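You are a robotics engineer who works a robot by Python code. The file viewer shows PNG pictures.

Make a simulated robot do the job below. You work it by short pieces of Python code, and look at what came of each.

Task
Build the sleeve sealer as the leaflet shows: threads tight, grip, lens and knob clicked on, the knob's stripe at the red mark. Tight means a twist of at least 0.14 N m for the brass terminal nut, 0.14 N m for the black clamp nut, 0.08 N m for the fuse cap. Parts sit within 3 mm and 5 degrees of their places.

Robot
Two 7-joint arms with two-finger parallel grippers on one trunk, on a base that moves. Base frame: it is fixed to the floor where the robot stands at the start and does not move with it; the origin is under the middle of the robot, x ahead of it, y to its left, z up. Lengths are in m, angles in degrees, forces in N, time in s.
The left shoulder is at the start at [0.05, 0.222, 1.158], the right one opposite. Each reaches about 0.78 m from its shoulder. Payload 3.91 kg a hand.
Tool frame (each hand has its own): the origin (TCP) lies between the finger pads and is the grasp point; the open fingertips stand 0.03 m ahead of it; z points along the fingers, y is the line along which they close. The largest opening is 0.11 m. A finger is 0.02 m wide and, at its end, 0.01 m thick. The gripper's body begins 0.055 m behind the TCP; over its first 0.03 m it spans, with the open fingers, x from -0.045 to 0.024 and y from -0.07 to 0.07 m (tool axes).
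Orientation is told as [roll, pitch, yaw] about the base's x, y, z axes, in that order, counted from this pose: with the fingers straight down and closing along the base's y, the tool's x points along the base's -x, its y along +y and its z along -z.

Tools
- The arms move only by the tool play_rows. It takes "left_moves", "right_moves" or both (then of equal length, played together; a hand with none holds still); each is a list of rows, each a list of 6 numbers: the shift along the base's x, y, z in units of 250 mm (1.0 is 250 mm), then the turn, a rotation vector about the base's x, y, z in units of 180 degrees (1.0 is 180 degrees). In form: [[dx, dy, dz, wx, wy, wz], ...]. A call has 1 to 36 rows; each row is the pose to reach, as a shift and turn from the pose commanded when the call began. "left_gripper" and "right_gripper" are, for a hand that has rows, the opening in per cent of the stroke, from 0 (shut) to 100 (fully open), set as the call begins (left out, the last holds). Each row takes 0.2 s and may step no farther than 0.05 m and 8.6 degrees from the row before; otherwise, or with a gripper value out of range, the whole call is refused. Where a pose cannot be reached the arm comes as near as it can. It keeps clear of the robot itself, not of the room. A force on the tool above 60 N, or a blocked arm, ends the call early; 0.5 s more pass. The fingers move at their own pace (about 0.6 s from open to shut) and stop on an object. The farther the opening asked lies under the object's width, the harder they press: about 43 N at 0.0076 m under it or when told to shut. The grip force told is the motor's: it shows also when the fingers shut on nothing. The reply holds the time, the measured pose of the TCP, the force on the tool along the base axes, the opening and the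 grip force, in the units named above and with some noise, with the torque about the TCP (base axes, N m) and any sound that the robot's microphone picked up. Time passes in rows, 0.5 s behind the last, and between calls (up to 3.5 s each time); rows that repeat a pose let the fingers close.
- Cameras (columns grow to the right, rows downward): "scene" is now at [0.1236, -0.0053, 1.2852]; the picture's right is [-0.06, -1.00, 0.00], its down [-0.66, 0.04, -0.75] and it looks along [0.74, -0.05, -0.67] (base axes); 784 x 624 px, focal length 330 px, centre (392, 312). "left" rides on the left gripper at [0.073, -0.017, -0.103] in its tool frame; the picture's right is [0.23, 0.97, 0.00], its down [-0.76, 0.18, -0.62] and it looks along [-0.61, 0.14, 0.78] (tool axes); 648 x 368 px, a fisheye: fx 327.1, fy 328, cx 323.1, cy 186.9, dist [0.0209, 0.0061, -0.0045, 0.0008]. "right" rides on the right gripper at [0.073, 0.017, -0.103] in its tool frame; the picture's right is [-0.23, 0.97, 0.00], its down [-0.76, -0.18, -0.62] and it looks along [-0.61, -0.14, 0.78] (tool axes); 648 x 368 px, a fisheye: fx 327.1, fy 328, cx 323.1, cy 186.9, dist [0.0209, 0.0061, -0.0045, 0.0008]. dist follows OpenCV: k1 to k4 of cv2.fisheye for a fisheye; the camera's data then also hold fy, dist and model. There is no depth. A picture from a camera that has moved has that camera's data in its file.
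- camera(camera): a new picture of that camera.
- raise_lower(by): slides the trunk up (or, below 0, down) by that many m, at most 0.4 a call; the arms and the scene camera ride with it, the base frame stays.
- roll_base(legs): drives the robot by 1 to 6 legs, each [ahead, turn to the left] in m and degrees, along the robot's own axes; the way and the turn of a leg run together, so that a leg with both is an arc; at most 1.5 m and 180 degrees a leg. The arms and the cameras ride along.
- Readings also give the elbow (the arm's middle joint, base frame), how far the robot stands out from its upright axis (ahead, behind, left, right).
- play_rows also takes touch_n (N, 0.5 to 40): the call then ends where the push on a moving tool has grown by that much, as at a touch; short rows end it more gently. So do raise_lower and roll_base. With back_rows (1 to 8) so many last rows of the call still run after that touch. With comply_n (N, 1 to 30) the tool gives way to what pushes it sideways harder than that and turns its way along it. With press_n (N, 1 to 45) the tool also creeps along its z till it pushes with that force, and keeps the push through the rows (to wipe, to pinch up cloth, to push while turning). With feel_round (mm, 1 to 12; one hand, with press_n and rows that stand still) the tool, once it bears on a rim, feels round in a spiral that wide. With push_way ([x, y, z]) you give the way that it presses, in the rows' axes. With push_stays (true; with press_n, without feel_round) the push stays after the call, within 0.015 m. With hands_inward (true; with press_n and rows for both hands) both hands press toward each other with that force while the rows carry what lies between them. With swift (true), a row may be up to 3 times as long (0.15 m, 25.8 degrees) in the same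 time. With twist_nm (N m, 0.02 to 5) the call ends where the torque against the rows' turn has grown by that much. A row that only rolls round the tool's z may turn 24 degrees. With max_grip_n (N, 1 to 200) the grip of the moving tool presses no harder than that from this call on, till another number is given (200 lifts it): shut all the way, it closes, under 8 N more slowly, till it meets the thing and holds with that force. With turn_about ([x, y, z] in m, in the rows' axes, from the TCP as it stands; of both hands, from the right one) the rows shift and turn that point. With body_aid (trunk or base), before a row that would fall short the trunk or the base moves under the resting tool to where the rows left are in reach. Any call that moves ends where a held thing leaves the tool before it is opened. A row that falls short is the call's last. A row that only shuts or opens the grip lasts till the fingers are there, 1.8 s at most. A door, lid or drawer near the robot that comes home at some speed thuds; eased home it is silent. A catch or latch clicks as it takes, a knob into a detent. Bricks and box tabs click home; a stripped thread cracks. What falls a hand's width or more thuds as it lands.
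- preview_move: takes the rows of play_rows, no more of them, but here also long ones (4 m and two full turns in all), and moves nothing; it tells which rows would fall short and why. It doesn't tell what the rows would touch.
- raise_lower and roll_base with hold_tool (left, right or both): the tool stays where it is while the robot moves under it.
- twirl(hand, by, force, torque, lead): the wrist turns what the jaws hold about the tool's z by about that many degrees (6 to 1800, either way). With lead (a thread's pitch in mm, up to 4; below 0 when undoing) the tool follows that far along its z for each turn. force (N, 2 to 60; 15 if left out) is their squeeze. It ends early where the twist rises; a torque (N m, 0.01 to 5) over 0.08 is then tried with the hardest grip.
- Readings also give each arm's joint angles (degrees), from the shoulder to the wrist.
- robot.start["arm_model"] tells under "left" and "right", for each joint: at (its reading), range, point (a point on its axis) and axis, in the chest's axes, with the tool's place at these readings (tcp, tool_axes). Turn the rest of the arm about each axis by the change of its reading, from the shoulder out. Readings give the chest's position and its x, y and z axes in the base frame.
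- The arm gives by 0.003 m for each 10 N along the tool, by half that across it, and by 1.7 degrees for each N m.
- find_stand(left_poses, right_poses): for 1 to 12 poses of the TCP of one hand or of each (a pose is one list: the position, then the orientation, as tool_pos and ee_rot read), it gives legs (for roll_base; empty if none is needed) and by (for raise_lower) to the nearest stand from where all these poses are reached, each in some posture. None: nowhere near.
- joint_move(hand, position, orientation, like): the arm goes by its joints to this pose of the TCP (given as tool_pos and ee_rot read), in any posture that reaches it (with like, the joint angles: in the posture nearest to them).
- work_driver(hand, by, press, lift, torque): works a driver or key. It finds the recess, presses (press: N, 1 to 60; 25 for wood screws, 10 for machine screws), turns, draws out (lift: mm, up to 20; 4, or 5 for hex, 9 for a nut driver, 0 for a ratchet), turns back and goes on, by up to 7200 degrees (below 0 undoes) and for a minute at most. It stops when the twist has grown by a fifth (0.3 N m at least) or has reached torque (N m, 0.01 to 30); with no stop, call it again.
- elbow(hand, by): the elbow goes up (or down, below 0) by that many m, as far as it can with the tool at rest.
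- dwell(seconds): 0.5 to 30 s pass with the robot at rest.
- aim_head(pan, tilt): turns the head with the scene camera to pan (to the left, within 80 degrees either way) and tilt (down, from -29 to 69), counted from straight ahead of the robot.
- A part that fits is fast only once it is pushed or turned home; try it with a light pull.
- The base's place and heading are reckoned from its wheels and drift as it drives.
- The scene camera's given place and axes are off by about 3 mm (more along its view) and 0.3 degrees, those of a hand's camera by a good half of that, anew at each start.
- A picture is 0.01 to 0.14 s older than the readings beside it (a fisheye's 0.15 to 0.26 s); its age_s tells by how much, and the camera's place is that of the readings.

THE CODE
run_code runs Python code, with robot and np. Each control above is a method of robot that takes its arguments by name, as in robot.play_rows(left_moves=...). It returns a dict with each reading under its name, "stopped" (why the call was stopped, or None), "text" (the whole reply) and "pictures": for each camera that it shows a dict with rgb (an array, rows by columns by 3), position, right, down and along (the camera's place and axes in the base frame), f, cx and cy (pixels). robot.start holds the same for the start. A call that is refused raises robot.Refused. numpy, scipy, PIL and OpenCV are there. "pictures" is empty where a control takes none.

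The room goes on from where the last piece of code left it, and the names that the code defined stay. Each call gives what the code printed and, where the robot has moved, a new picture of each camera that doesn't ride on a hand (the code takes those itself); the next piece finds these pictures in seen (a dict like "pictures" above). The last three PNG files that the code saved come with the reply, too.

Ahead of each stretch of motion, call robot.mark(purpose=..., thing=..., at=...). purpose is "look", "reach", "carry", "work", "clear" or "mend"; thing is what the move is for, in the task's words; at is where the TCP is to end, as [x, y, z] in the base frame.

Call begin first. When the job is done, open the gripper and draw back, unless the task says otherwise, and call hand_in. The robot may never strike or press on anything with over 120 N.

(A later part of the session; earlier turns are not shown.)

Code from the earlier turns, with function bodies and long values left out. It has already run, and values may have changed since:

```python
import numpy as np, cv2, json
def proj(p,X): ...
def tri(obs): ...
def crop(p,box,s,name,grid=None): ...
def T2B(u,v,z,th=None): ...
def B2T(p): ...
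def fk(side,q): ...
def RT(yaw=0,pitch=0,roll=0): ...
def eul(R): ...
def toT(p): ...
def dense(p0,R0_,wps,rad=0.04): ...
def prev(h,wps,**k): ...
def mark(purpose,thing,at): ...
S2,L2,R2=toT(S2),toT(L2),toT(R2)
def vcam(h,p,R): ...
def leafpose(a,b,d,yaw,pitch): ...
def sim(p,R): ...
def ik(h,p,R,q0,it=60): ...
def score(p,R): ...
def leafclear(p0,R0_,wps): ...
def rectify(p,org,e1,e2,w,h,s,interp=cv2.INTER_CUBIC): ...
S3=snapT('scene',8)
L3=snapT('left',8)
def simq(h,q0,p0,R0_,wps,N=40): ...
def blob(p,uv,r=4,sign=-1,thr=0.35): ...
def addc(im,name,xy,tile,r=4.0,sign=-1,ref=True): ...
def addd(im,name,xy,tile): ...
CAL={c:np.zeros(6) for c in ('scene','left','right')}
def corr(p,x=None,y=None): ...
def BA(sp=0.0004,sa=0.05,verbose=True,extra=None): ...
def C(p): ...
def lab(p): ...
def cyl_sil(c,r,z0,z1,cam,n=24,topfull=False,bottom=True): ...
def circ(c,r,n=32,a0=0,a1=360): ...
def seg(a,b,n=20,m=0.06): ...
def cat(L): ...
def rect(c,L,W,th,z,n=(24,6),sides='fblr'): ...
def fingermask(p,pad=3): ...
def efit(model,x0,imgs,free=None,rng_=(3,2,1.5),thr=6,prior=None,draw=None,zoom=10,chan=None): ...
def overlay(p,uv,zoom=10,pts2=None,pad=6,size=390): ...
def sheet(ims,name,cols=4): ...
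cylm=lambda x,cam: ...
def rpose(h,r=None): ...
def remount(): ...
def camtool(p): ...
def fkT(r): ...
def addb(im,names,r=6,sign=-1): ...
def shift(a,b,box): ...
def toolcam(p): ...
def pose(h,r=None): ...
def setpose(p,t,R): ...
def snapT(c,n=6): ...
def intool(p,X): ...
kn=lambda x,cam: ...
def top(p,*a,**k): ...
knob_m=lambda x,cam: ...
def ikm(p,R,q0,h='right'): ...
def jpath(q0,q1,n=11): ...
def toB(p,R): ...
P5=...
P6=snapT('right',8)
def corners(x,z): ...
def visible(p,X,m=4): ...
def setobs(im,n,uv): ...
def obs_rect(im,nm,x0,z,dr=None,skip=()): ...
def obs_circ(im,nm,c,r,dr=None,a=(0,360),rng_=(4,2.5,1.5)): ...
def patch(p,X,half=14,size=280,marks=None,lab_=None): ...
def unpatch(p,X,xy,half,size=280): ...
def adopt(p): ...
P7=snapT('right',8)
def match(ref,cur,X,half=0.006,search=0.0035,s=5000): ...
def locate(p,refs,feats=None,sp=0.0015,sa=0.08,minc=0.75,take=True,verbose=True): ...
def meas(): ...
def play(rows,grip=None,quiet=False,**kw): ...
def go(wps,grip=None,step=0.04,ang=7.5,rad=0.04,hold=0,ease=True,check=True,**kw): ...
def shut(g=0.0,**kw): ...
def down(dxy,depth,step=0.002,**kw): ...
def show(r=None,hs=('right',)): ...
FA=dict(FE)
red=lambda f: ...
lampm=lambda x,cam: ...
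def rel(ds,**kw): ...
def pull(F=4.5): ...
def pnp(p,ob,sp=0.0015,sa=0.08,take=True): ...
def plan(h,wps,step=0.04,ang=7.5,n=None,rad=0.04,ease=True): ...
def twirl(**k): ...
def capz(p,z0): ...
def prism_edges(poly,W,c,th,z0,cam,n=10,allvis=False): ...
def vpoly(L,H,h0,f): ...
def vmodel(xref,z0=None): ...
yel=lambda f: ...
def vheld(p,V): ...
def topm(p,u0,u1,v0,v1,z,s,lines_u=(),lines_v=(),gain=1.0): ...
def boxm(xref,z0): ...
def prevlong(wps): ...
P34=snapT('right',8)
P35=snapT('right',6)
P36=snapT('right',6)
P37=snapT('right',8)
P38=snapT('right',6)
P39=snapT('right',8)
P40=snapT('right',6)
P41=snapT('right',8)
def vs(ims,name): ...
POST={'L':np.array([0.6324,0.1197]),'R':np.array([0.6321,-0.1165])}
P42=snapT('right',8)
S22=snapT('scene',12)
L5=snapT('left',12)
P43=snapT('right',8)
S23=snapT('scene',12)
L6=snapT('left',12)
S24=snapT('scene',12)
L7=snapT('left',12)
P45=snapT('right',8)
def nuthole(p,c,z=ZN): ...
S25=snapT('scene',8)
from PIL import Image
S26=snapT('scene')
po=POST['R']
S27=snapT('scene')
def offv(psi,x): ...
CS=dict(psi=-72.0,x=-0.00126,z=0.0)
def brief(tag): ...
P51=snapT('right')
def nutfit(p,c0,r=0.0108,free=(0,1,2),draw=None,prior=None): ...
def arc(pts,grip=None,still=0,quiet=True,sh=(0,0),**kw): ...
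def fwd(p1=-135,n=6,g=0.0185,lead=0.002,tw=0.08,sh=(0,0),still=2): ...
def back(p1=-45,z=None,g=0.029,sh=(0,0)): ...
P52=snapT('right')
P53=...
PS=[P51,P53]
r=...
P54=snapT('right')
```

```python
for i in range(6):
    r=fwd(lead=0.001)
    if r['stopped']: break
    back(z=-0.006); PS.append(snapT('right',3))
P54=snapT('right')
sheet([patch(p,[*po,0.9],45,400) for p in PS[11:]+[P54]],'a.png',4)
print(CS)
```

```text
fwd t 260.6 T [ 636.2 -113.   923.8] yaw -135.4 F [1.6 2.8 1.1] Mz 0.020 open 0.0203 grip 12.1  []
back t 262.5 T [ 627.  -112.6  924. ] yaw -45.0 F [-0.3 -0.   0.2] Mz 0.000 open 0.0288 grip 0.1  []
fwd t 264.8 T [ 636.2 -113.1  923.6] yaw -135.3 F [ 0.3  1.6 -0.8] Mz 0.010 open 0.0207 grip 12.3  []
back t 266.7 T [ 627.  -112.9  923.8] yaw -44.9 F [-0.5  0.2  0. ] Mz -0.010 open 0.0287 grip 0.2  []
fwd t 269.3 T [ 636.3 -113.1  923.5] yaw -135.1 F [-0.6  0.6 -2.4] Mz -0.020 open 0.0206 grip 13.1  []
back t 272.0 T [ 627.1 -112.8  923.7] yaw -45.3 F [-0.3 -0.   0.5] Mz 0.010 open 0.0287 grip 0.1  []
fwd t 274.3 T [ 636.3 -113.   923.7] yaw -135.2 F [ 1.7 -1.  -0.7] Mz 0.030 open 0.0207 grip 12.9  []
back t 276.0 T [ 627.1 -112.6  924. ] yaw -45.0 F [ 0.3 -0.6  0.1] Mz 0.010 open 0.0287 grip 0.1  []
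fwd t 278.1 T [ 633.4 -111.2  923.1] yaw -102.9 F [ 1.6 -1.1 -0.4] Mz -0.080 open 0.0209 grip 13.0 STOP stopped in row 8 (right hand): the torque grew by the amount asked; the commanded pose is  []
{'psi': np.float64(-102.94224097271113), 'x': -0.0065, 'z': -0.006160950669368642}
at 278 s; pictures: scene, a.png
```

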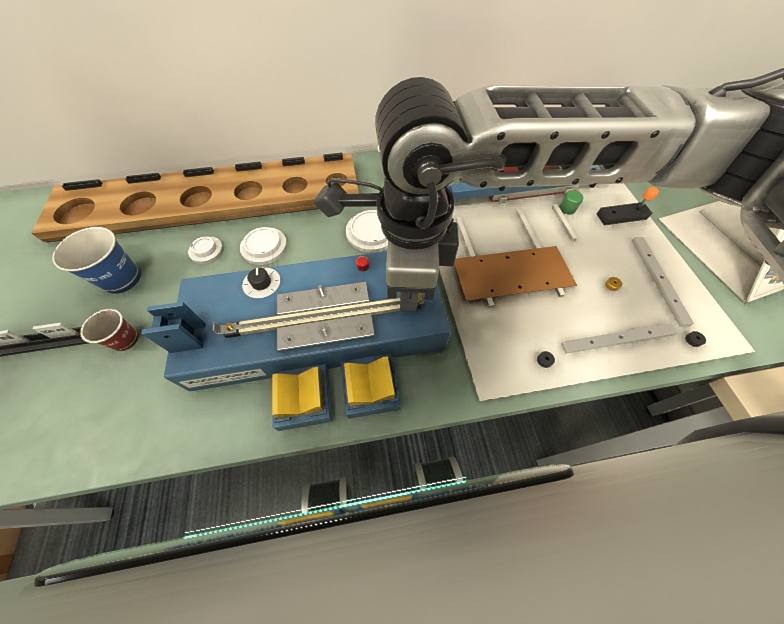

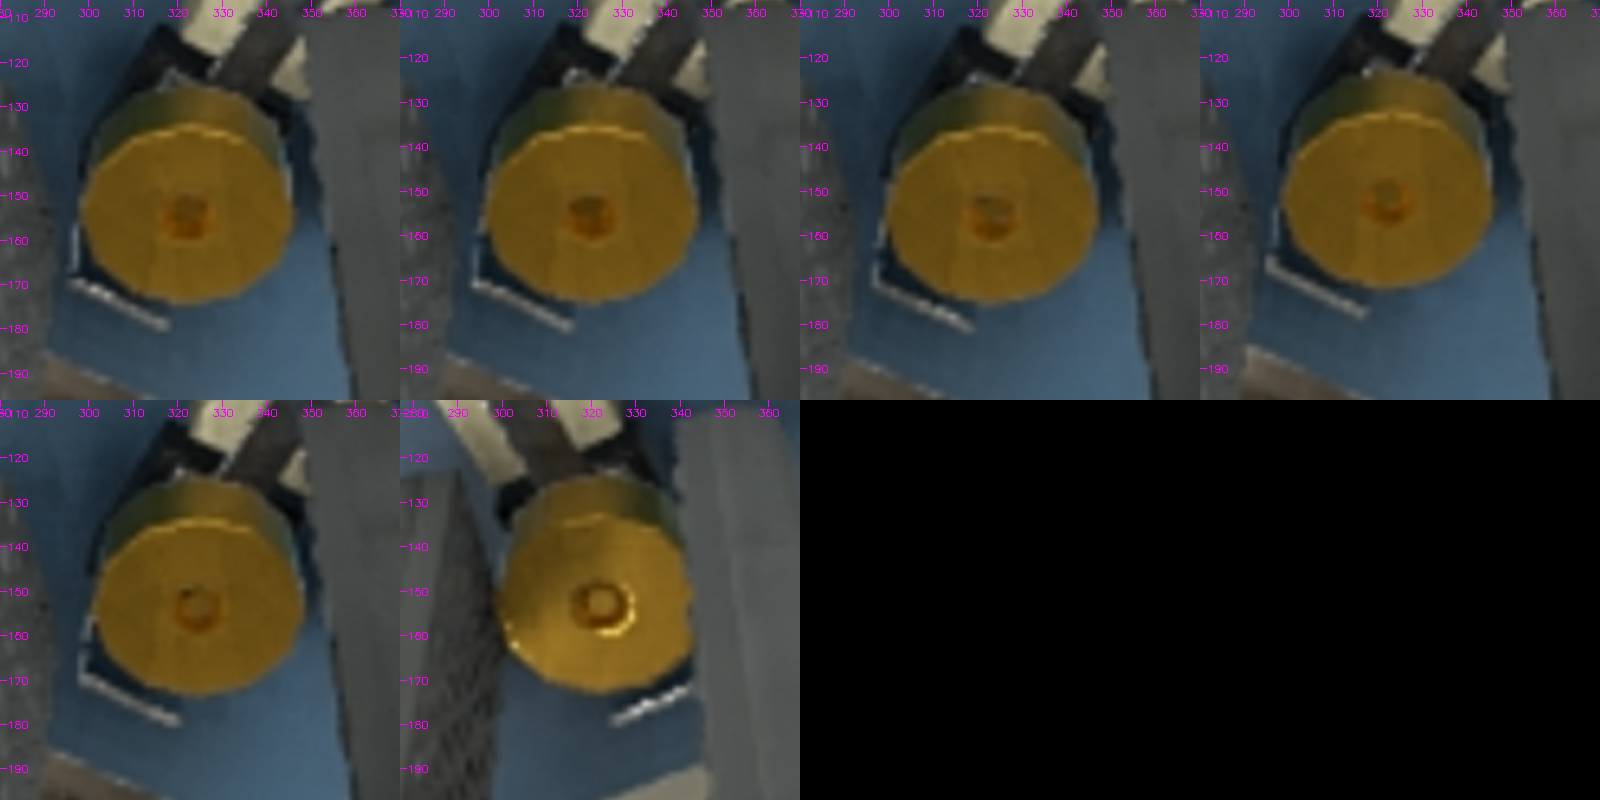

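```python
print(r['stopped'])
rr=robot.camera(camera='right'); print(rr.keys())
r=shut(0.0); brief('shut')
print(r['text'])
```

```text
stopped in row 8 (right hand): the torque grew by the amount asked; the commanded pose is now the measured one
dict_keys(['stopped', 'text', 'taken', 'pictures'])
t 278.7 T [ 633.4 -111.2  923.1] ypr [-102.9    0.1   -0.1] rd [-0.5  0.2  0.2] Fm [ 0.7 -0.6 -0.3] M [-0.001  0.041  0.   ] open 0.0204 grip 41.7 q [75, 32, -85, 120, -102, 94, 10]
shut t 278.7 T [ 633.4 -111.2  923.1] yaw -102.9 F [ 0.7 -0.6 -0.3] Mz 0.000 open 0.0204 grip 41.7  []
t: 278.7
left_tool_pos: [0.5067, 0.4821, 1.1307]
left_ee_rot: [-0.1, 0.0, 12.5]
left_force: [0.1, -0.2, -0.7]
left_mean force: [-0.4, 0.03, 0.01]
left_wrist_torque: [-0.02, 0.0, 0.0]
left_opening: 0.11
left_grasp_force: 0.1
left_joint angles: [157.3, 86.0, -126.8, 116.3, -71.8, 115.1, -147.0]
left_elbow: [0.257, 0.5549, 1.1883]
right_tool_pos: [0.6419, 0.0297, 0.9233]
right_ee_rot: [-0.1, -0.1, -90.3]
right_force: [0.1, 0.7, 0.3]
right_mean force: [0.84, -0.45, -0.26]
right_wrist_torque: [-0.01, 0.04, 0.0]
right_opening: 0.0204
right_grasp_force: 41.7
right_joint angles: [75.4, 31.8, -84.8, 120.3, -101.9, 94.2, 10.3]
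right_elbow: [0.6702, -0.2535, 1.0983]
right joints allow a turn about the tool's z of: [170.0, -180.0]
trunk travel left (down, up): [-0.405, 0.078]
robot x, y, heading: [0.2992, 0.0299, 12.6]
stands out: [0.397, 0.293, 0.58, 0.421]
chest position: [0.2971, 0.0313, 1.1623]
chest axes: [[0.9764, 0.2159, 0.0], [-0.2159, 0.9764, 0.0], [0.0, 0.0, 1.0]]
head pan, tilt: [-10.0, 60.0]
at 279 s; pictures: scene
```

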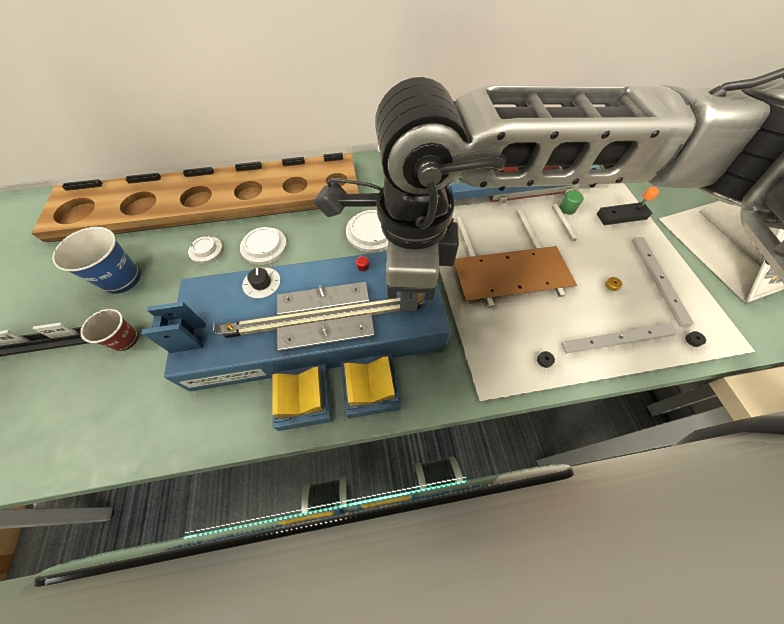

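```python
p0=CS['psi']; r=fwd(p1=-135,n=22,g=0.0,lead=0.001,tw=0.2,still=0); print(r['stopped'],CS)
P55=snapT('right'); sheet([patch(P54,[*po,0.9],45,500),patch(P55,[*po,0.9],45,500)],'a.png',2)
```

```text
fwd t 283.5 T [ 634.8 -111.8  922.8] yaw -116.5 F [-0.1  0.9  0.2] Mz -0.150 open 0.0204 grip 41.0 STOP stopped in row 10 (right hand): the torque grew by the amount asked; the commanded pose is []
stopped in row 10 (right hand): the torque grew by the amount asked; the commanded pose is now the measured one {'psi': np.float64(-116.48220912773732), 'x': -0.0065, 'z': -0.006198561692021493}
at 284 s; pictures: scene, a.png
```

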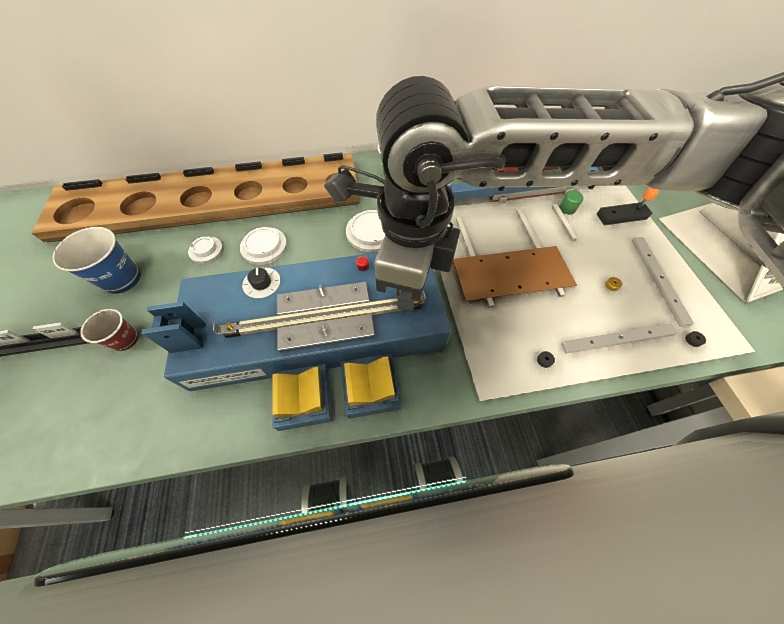

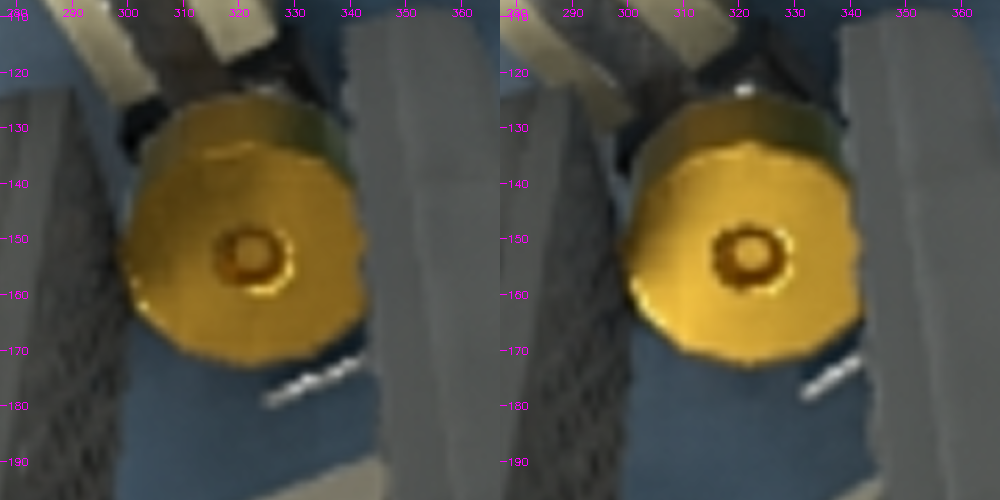

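```python
t,R=pose('right')
b1=np.array([0.6420,-0.4463]); tg=np.r_[b1+offv(-105,0.0065),0.880]
mark('reach','brass terminal nut',tg)
wps=[(t+[0,0,0.0005],None),(t+[0,0,0.035],None),((0.640,-0.36,0.955),RT(-105)),(tg+[0,0,0.02],RT(-105)),(tg,RT(-105))]
rows=plan('right',wps,0.04,7.5,None,0.02,True); rows=[[0.]*6]*2+rows
print(robot.preview_move(right_moves=rows)['text'])
r=play(rows,0.034)
P56=snapT('right'); locate(P56,[P34,P35,P36,P39,P40,P41,P45],FA,minc=0.6)
dr=[]; x,info=nutfit(P56,[*b1,0.8352],free=(0,1),draw=dr); print(x*1000,info,intool(P56,x[:3])*1000)
vs([cv2.resize(P56['rgb'],None,fx=1.5,fy=1.5),np.hstack([topm(P56,x[0]-0.015,x[0]+0.015,x[1]-0.015,x[1]+0.015,0.8352,14000)])],'a.png')
```

```text
every row is in reach
t 287.1 T [ 639.2 -452.6  879.7] ypr [-104.9    0.     0. ] rd [-0.2  0.8  0.2] F [ 0.2 -0.6 -0.2] M [-0.01   0.002  0.02 ] open 0.0342 grip 0.0 q [63, 87, -80, 111, -98, 75, -50]
locate: shift [2.06 0.06 1.35] sd [0.28 0.24 0.17] res {'b1a': 0.2, 'b1b': 0.6, 'br1': 0.3, 'blkA': 0.6, 'blkD': 0.3, 'pinhead': 0.1}
[ 642.21102954 -446.8302845   835.2          10.8       ] (43, 0.23) [ 5.76668636 -0.59261557 45.83750108]
at 287 s; pictures: scene, a.png
```

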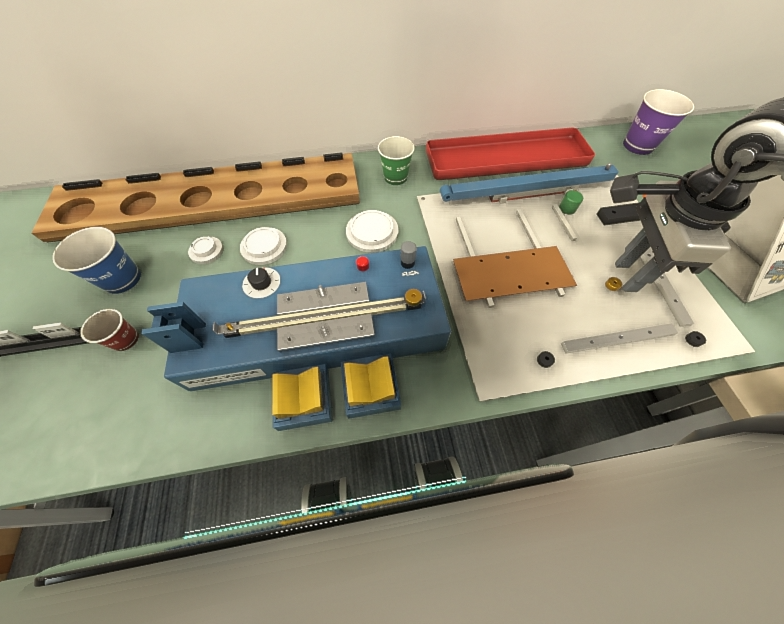

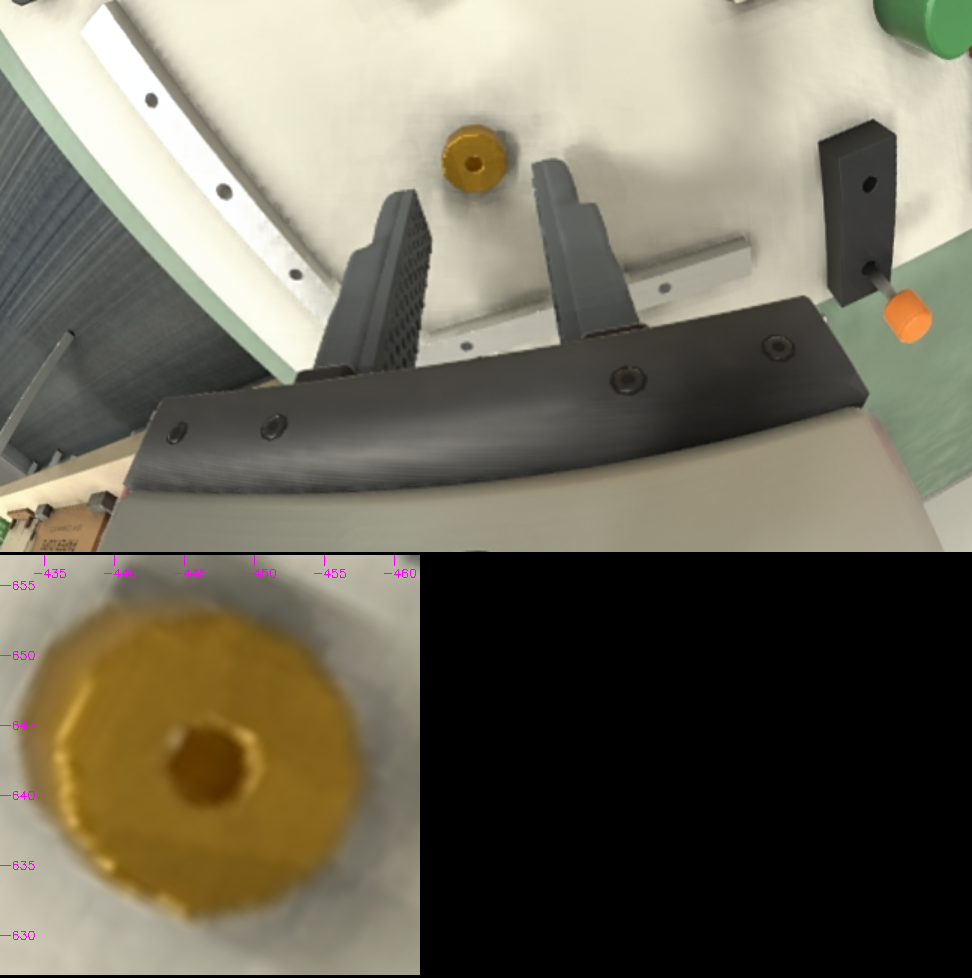

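```python
t,R=pose('right'); d=R@(intool(P56,x[:3])-np.array([0.0065,-0.00026,0.024])); print(d*1000)
mark('reach','brass terminal nut',t+d)
r=rel([d*0.4,d*0.8,d*0.97,d]); r=shut(0.0)
P57=snapT('right'); dr=[]
t,R=pose('right')
x,info=nutfit(P57,[*(t+R@np.array([0.0065,-0.00026,0.024]))[:2],0.8352],free=(0,1),draw=dr); print(x*1000,info,intool(P57,x[:3])*1000)
h,uv=nuthole(P57,x[:2]); print(intool(P57,h)*1000,uv)
vs([cv2.resize(P57['rgb'],None,fx=1.5,fy=1.5),dr[0]],'a.png')
```

```text
[ -0.49956023  -0.64052364 -21.83723894]
t 288.1 T [ 640.5 -453.2  859.3] ypr [-104.9    0.     0.1] rd [-1.9 -0.2  0.5] F [-0.1 -1.2 -0.7] M [ 0.014  0.017 -0.01 ] open 0.0342 grip 0.1 q [60, 85, -81, 110, -100, 72, -50]
t 288.7 T [ 640.3 -453.2  859.4] ypr [-104.8    0.     0.1] rd [-1.9 -0.3  0.3] Fm [-0.2 -0.1 -0.2] M [0.002 0.01  0.05 ] open 0.0204 grip 42.7 q [60, 85, -81, 110, -100, 72, -50]
[ 641.82214368 -446.85021719  835.2          10.8       ] (22, 0.42) [ 6.536005   -0.21040539 24.16527873]
[ 6.65676593 -0.48596441 24.16479458] [314.86263429 128.11232989]
at 289 s; pictures: scene, a.png
```

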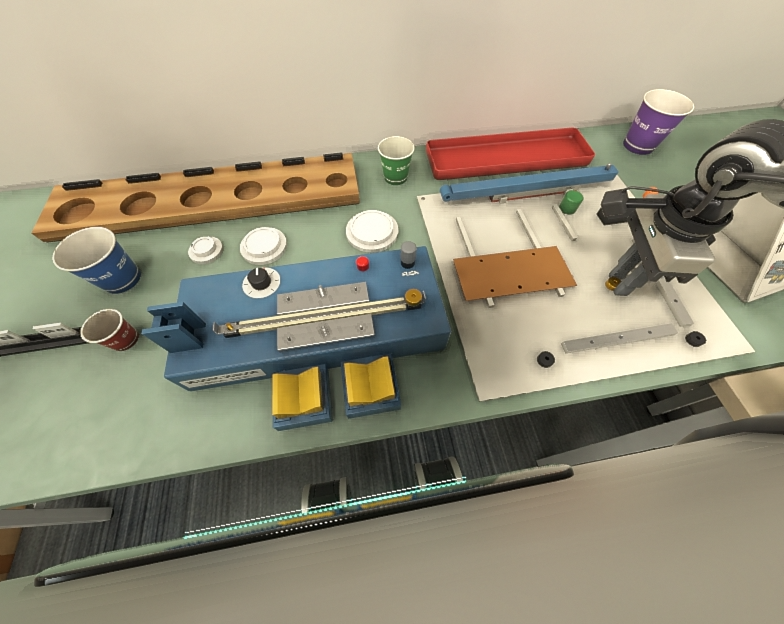

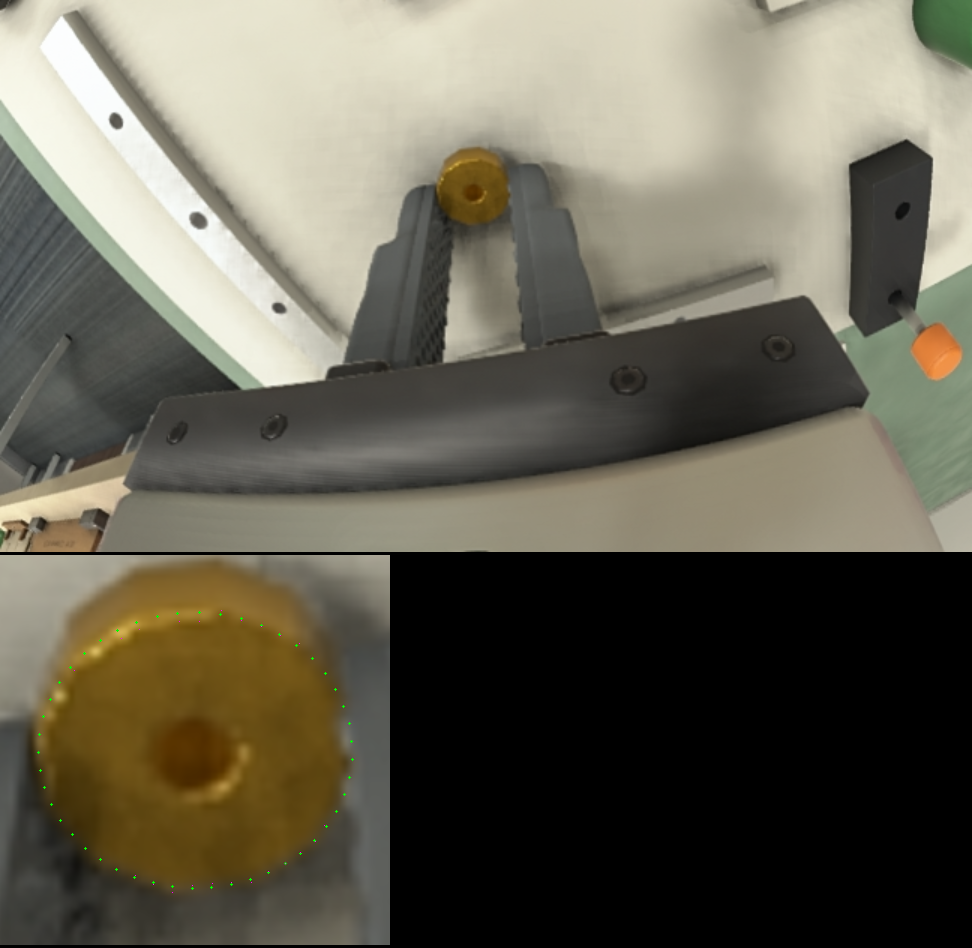

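```python
NH=np.array([0.00655,-0.0003,0.02417]); HOLD=NH+[0,0,0.0105]
po=POST['L']; t,R=pose('right'); tg=np.r_[po,0.909]-RT(-45)@HOLD; print(tg)
wps=[(t+[0,0,0.03],None),((0.640,-0.30,0.968),RT(-90)),((tg[0],tg[1]-0.01,0.968),RT(-45)),(tg,RT(-45))]
prevlong(wps)
```

```text
[0.63724368 0.11528058 0.94367   ]
every row is in reach
    [ 63.  87. -78. 112. -97.  77. -50.] 0.0 [ 0.38 -0.55  1.15]
    [ 73.  69. -72. 127. -94.  95. -33.] 0.0001 [ 0.47 -0.53  1.13]
    [ 82. -11. -83.  83. -99.  98. -42.] 0.0 [ 0.63 -0.18  1.12]
    [  80.  -13.  -85.   80. -101.   95.  -43.] 0.0 [ 0.63 -0.17  1.11]
at 289 s; pictures: scene
```

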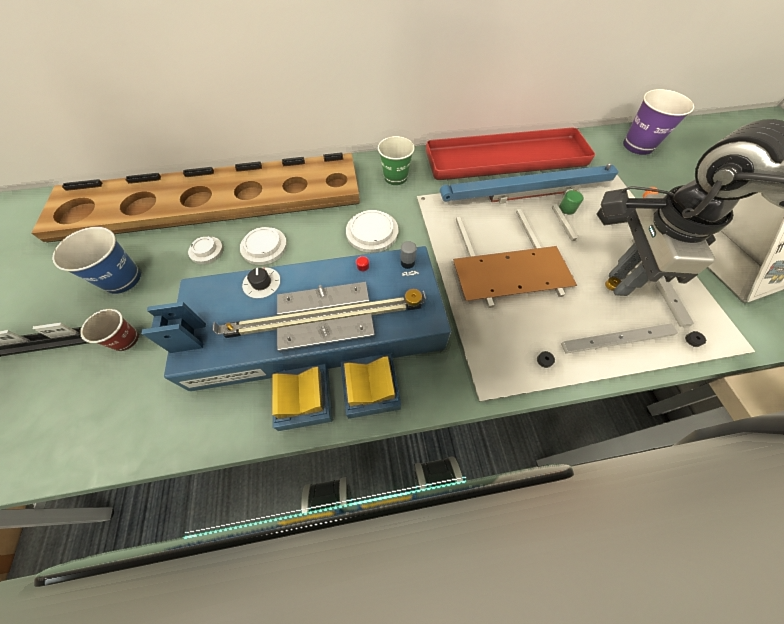

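```python
mark('carry','brass terminal nut',tg)
r=go(wps,rad=0.03)
P58=snapT('right'); S28=snapT('scene'); L8=snapT('left')
locate(P58,[P37,P38,P42,P43,P6,P7,P5],FA,minc=0.6,take=False)
t,R=pose('right'); nb=t+R@HOLD; nt=t+R@NH; print(nb*1000)
Image.fromarray(P58['rgb']).resize((1296,736),Image.LANCZOS).save('a.png')
mk=[[*po,0.888],[*po,0.8998],nb,nt]
sheet([patch(p,[*po,0.9],25,500,marks=mk) for p in (P58,S28,L8)],'b.png',3)
```

```text
t 292.8 T [636.5 114.7 945.1] ypr [-45.   -0.1  -0. ] rd [0.  0.3 0.5] F [ 0.5 -1.  -1.2] M [0.007 0.029 0.01 ] open 0.0204 grip 43.2 q [82, -12, -87, 81, -99, 94, -42]
locate: shift [0.45 0.15 1.1 ] sd [0.6  0.34 0.5 ] res {'deckbl': 2.2, 'matfl': 0.1, 'rFfl': 2.7}
[631.60811532 119.19971657 910.39707549]
at 293 s; pictures: scene, a.png, b.png
```

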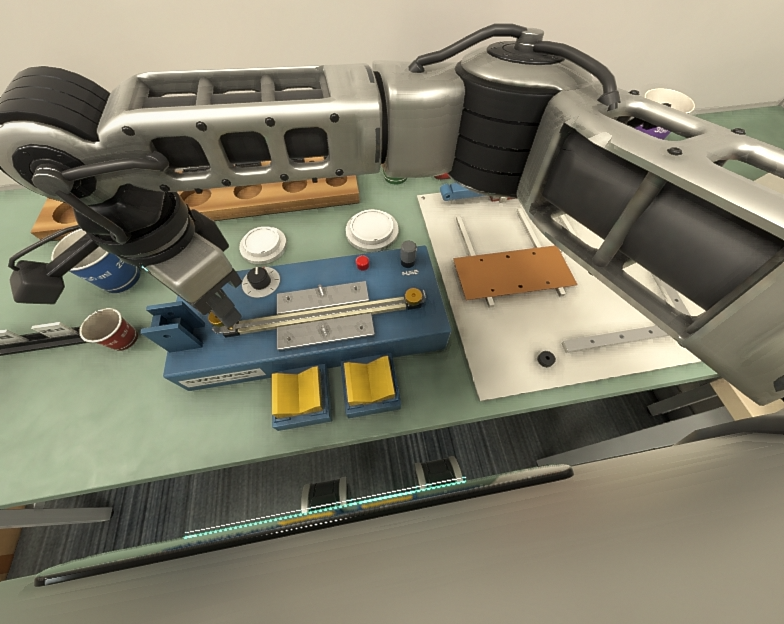

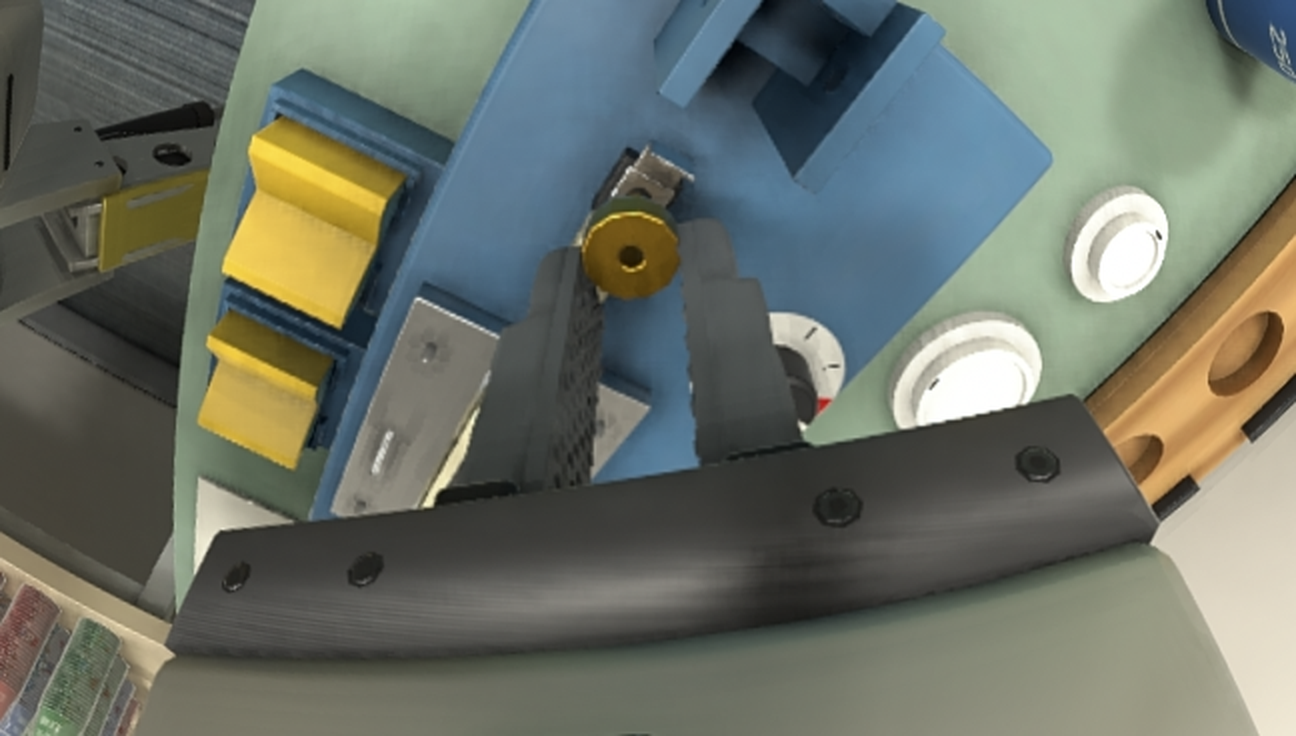

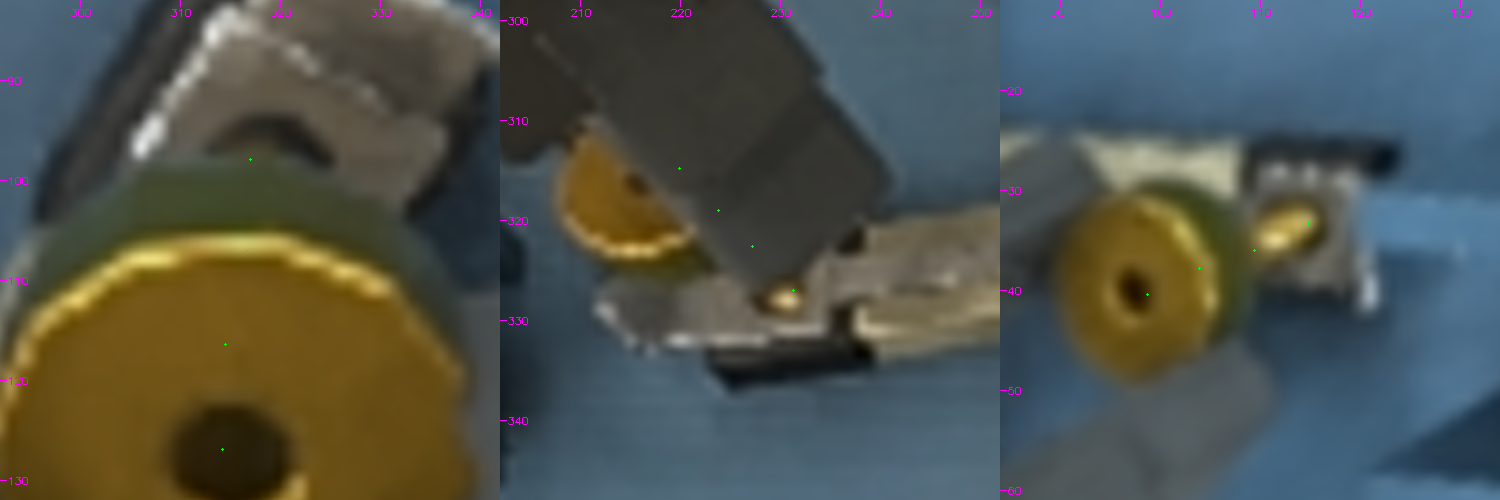

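```python
print({k:(np.round(v[:3]*1000,2),np.round(np.degrees(v[3:]),3)) for k,v in CAL.items()})
print(S28['position'],S27['position'],S26['position'],S3['position'],L8['position'],L7['position'])
ring=lambda c,r: circ(c,r,24)[0]
mk=np.vstack([ring(nt,0.0108),[nt],[[*po,0.888]],[[*po,0.8998]]])
sheet([patch(p,nt-[0,0,0.01],22,700,marks=mk) for p in (S28,L8)],'a.png',2)
pr=POST['R']; mk2=np.vstack([ring([*pr,0.8992],0.0108),[[*pr,0.8998]]])
sheet([patch(S28,[*pr,0.899],18,450,marks=mk2),patch(S28,[0.7045,0.087,0.89],18,450,marks=np.vstack([ring([0.7045,0.087,0.8804],0.0235),[FA['red']]])),patch(S28,[0.6021,0.0018,0.9],18,450,marks=[[0.6021,0.0018,0.909],[0.6021,0.0018,0.8895]])],'b.png',3)
```

```text
{'scene': (array([ 3.19, -3.55,  5.16]), array([-0.088, -0.232, -0.109])), 'left': (array([1.02, 1.35, 1.33]), array([-0.079, -0.035, -0.093])), 'right': (array([ 1.06,  0.19, -1.2 ]), array([-0.006,  0.292,  0.141]))}
[ 0.40172051 -0.04563157  1.2641    ] [ 0.40172051 -0.04563157  1.2634    ] [ 0.40174233 -0.04553398  1.2634    ] [ 0.40142774 -0.04556613  1.2611    ] [0.52715336 0.34132527 1.2328    ] [0.52715336 0.34132527 1.2328    ]
at 293 s; pictures: a.png, b.png
```

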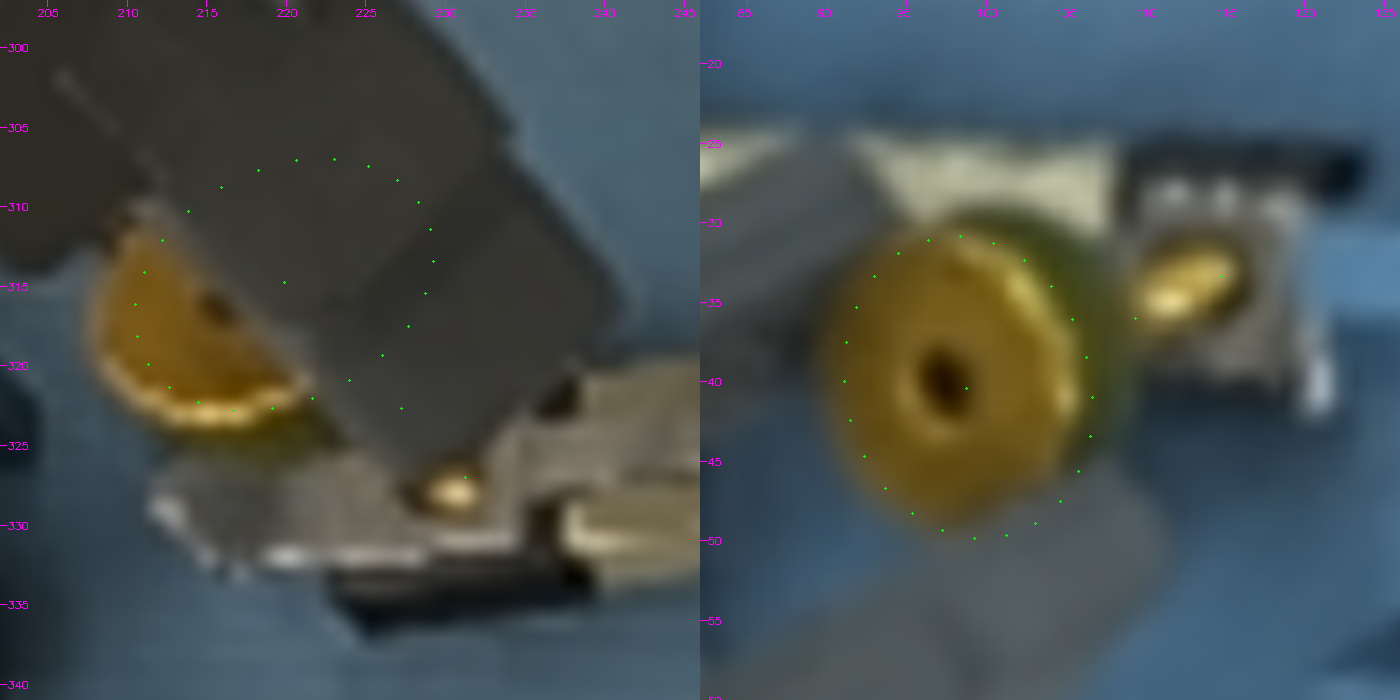

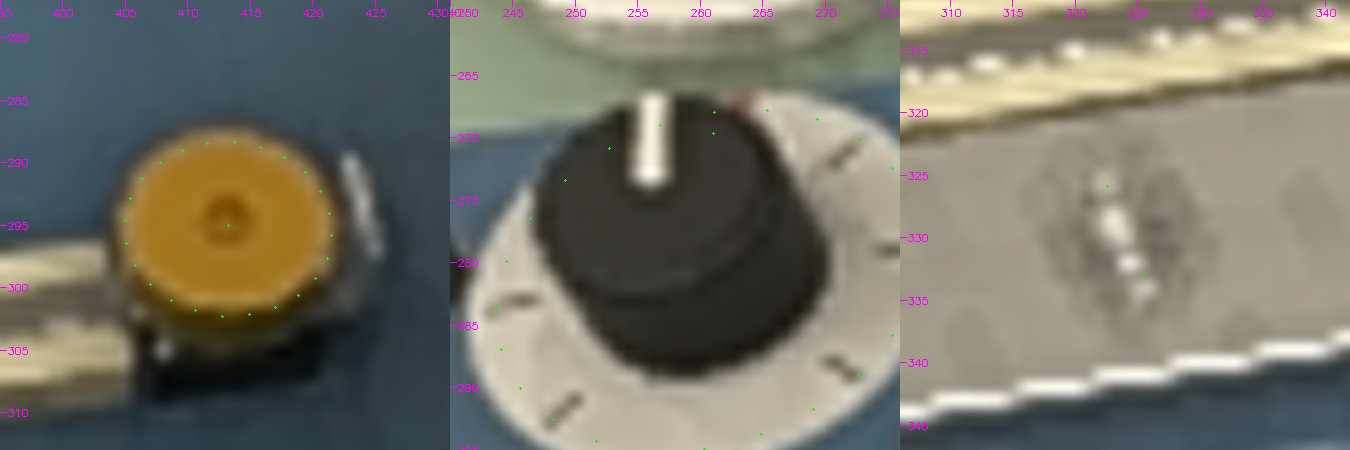

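```python
for p,n in ((S28,'scene'),(L8,'left'),(P58,'right')):
    q=C(p); a=proj(q,nt); print(n,'J px/mm',[(proj(q,nt+e*0.001)-a).round(2) for e in np.eye(3)])
def m(x,cam): return circ(x[:3],0.0108,48)
dr=[]
x,info=efit(m,nt+[0,0.001,0.001],[S28,L8],rng_=(2.5,1.5,1.2),draw=dr,zoom=16); print(x*1000,info)
mk=[[*po,0.888],[*po,0.8998]]
sheet([patch(p,[*po,0.894],12,350,marks=mk) for p in (S3,S22,S23,S24,S25,S28,L2,L3,L5,L6,L7,L8)],'b.png',6)
h=min(d.shape[0] for d in dr); Image.fromarray(np.hstack([d[:h] for d in dr])).save('a.png')
```

```text
scene J px/mm [array([ 0.07, -0.72]), array([-0.87,  0.13]), array([-0.38, -0.41])]
left J px/mm [array([0.04, 0.88]), array([0.72, 0.05]), array([-0.51,  0.26])]
right J px/mm [array([1.93, 1.03]), array([ 1.16, -1.7 ]), array([-0.04,  1.06])]
[628.96280055 120.27231204 924.72945878] (68, 0.3)
at 293 s; pictures: a.png
```

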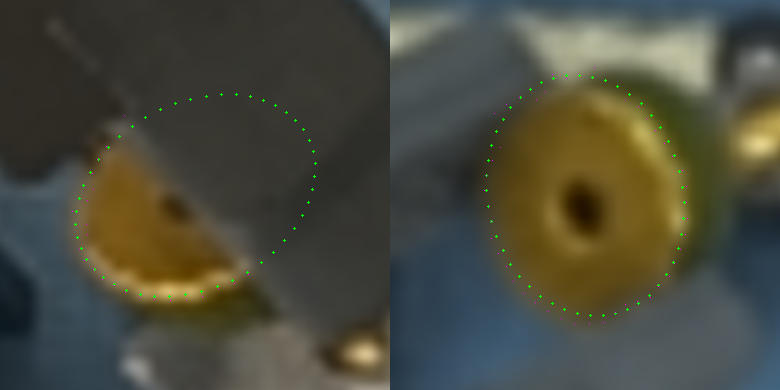

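```python
sheet([patch(p,[*po,0.894],12,380,marks=mk) for p in (S3,S22,S24,S28,L2,L5,L7,L8)],'c.png',4)
print(P58['read'][0]*1000,P58['raw'][0]*1000,P58['tool'][0]*1000)
```

```text
[636.51974971 115.01751273 945.6       ] [636.29335813 114.16579079 944.64720516] [636.51641544 114.74147958 945.05301456]
at 293 s; pictures: c.png
```

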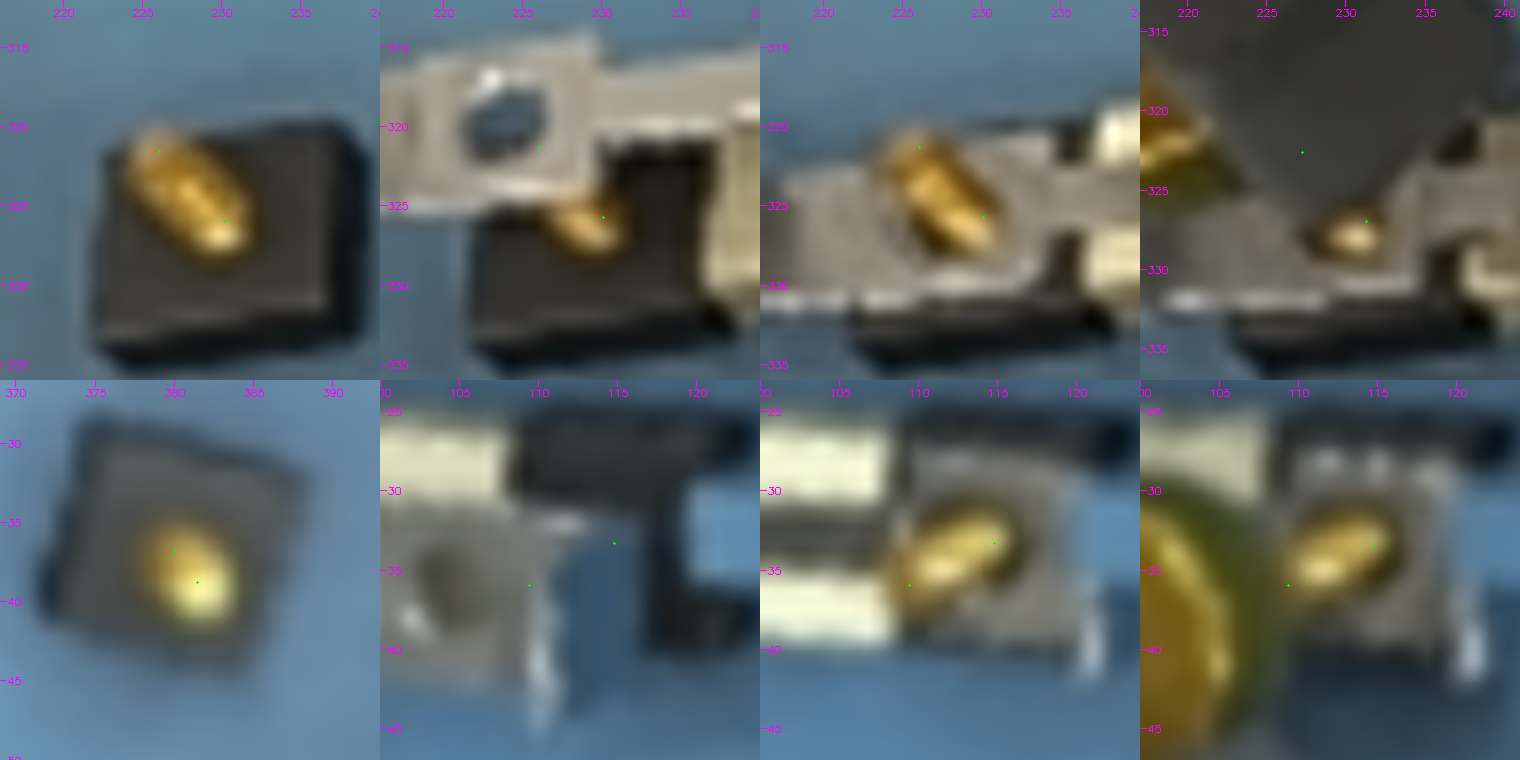

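```python
P58.pop('dy',None)
fe={'rFfl':FA['rFfl'],'rBbl':FA['rBbl'],'deckbl':FA['deckbl'],'matfl':FA['matfl'],'red':FA['red'],'tickL':FA['tickL'],'tickL2':FA['tickL2'],'pinFl':(0.6021,0.0468,0.8955),'studF':(0.6021,0.0018,0.909),'pinBl':(0.6622,0.0468,0.8955)}
for k,v in fe.items(): print(k,np.round(v,4),proj(C(P58),np.array(v)).round(1))
sheet([patch(P58,X,14,300,marks=[X],lab_=k) for k,X in fe.items()],'a.png',5)
sheet([patch(P6,X,14,300,marks=[X],lab_=k) for k,X in fe.items()],'c.png',5)
```

```text
rFfl [0.5918 0.0616 0.8892] [208.3 146.9]
rBbl [0.6725 0.0616 0.8892] [324.2 201.6]
deckbl [0.732  0.2    0.8804] [529.4  80.7]
matfl [ 0.503  -0.185   0.8245] [ 98.7 239.5]
red [0.725  0.087  0.8804] [407.5 199.3]
tickL [0.72   0.102  0.8804] [416.3 181.7]
tickL2 [0.7045 0.109  0.8804] [405.9 164.2]
pinFl [0.6021 0.0468 0.8955] [212.9 177.7]
studF [0.6021 0.0018 0.909 ] [187.2 236.3]
pinBl [0.6622 0.0468 0.8955] [298.8 216.4]
at 293 s; pictures: a.png, c.png
```

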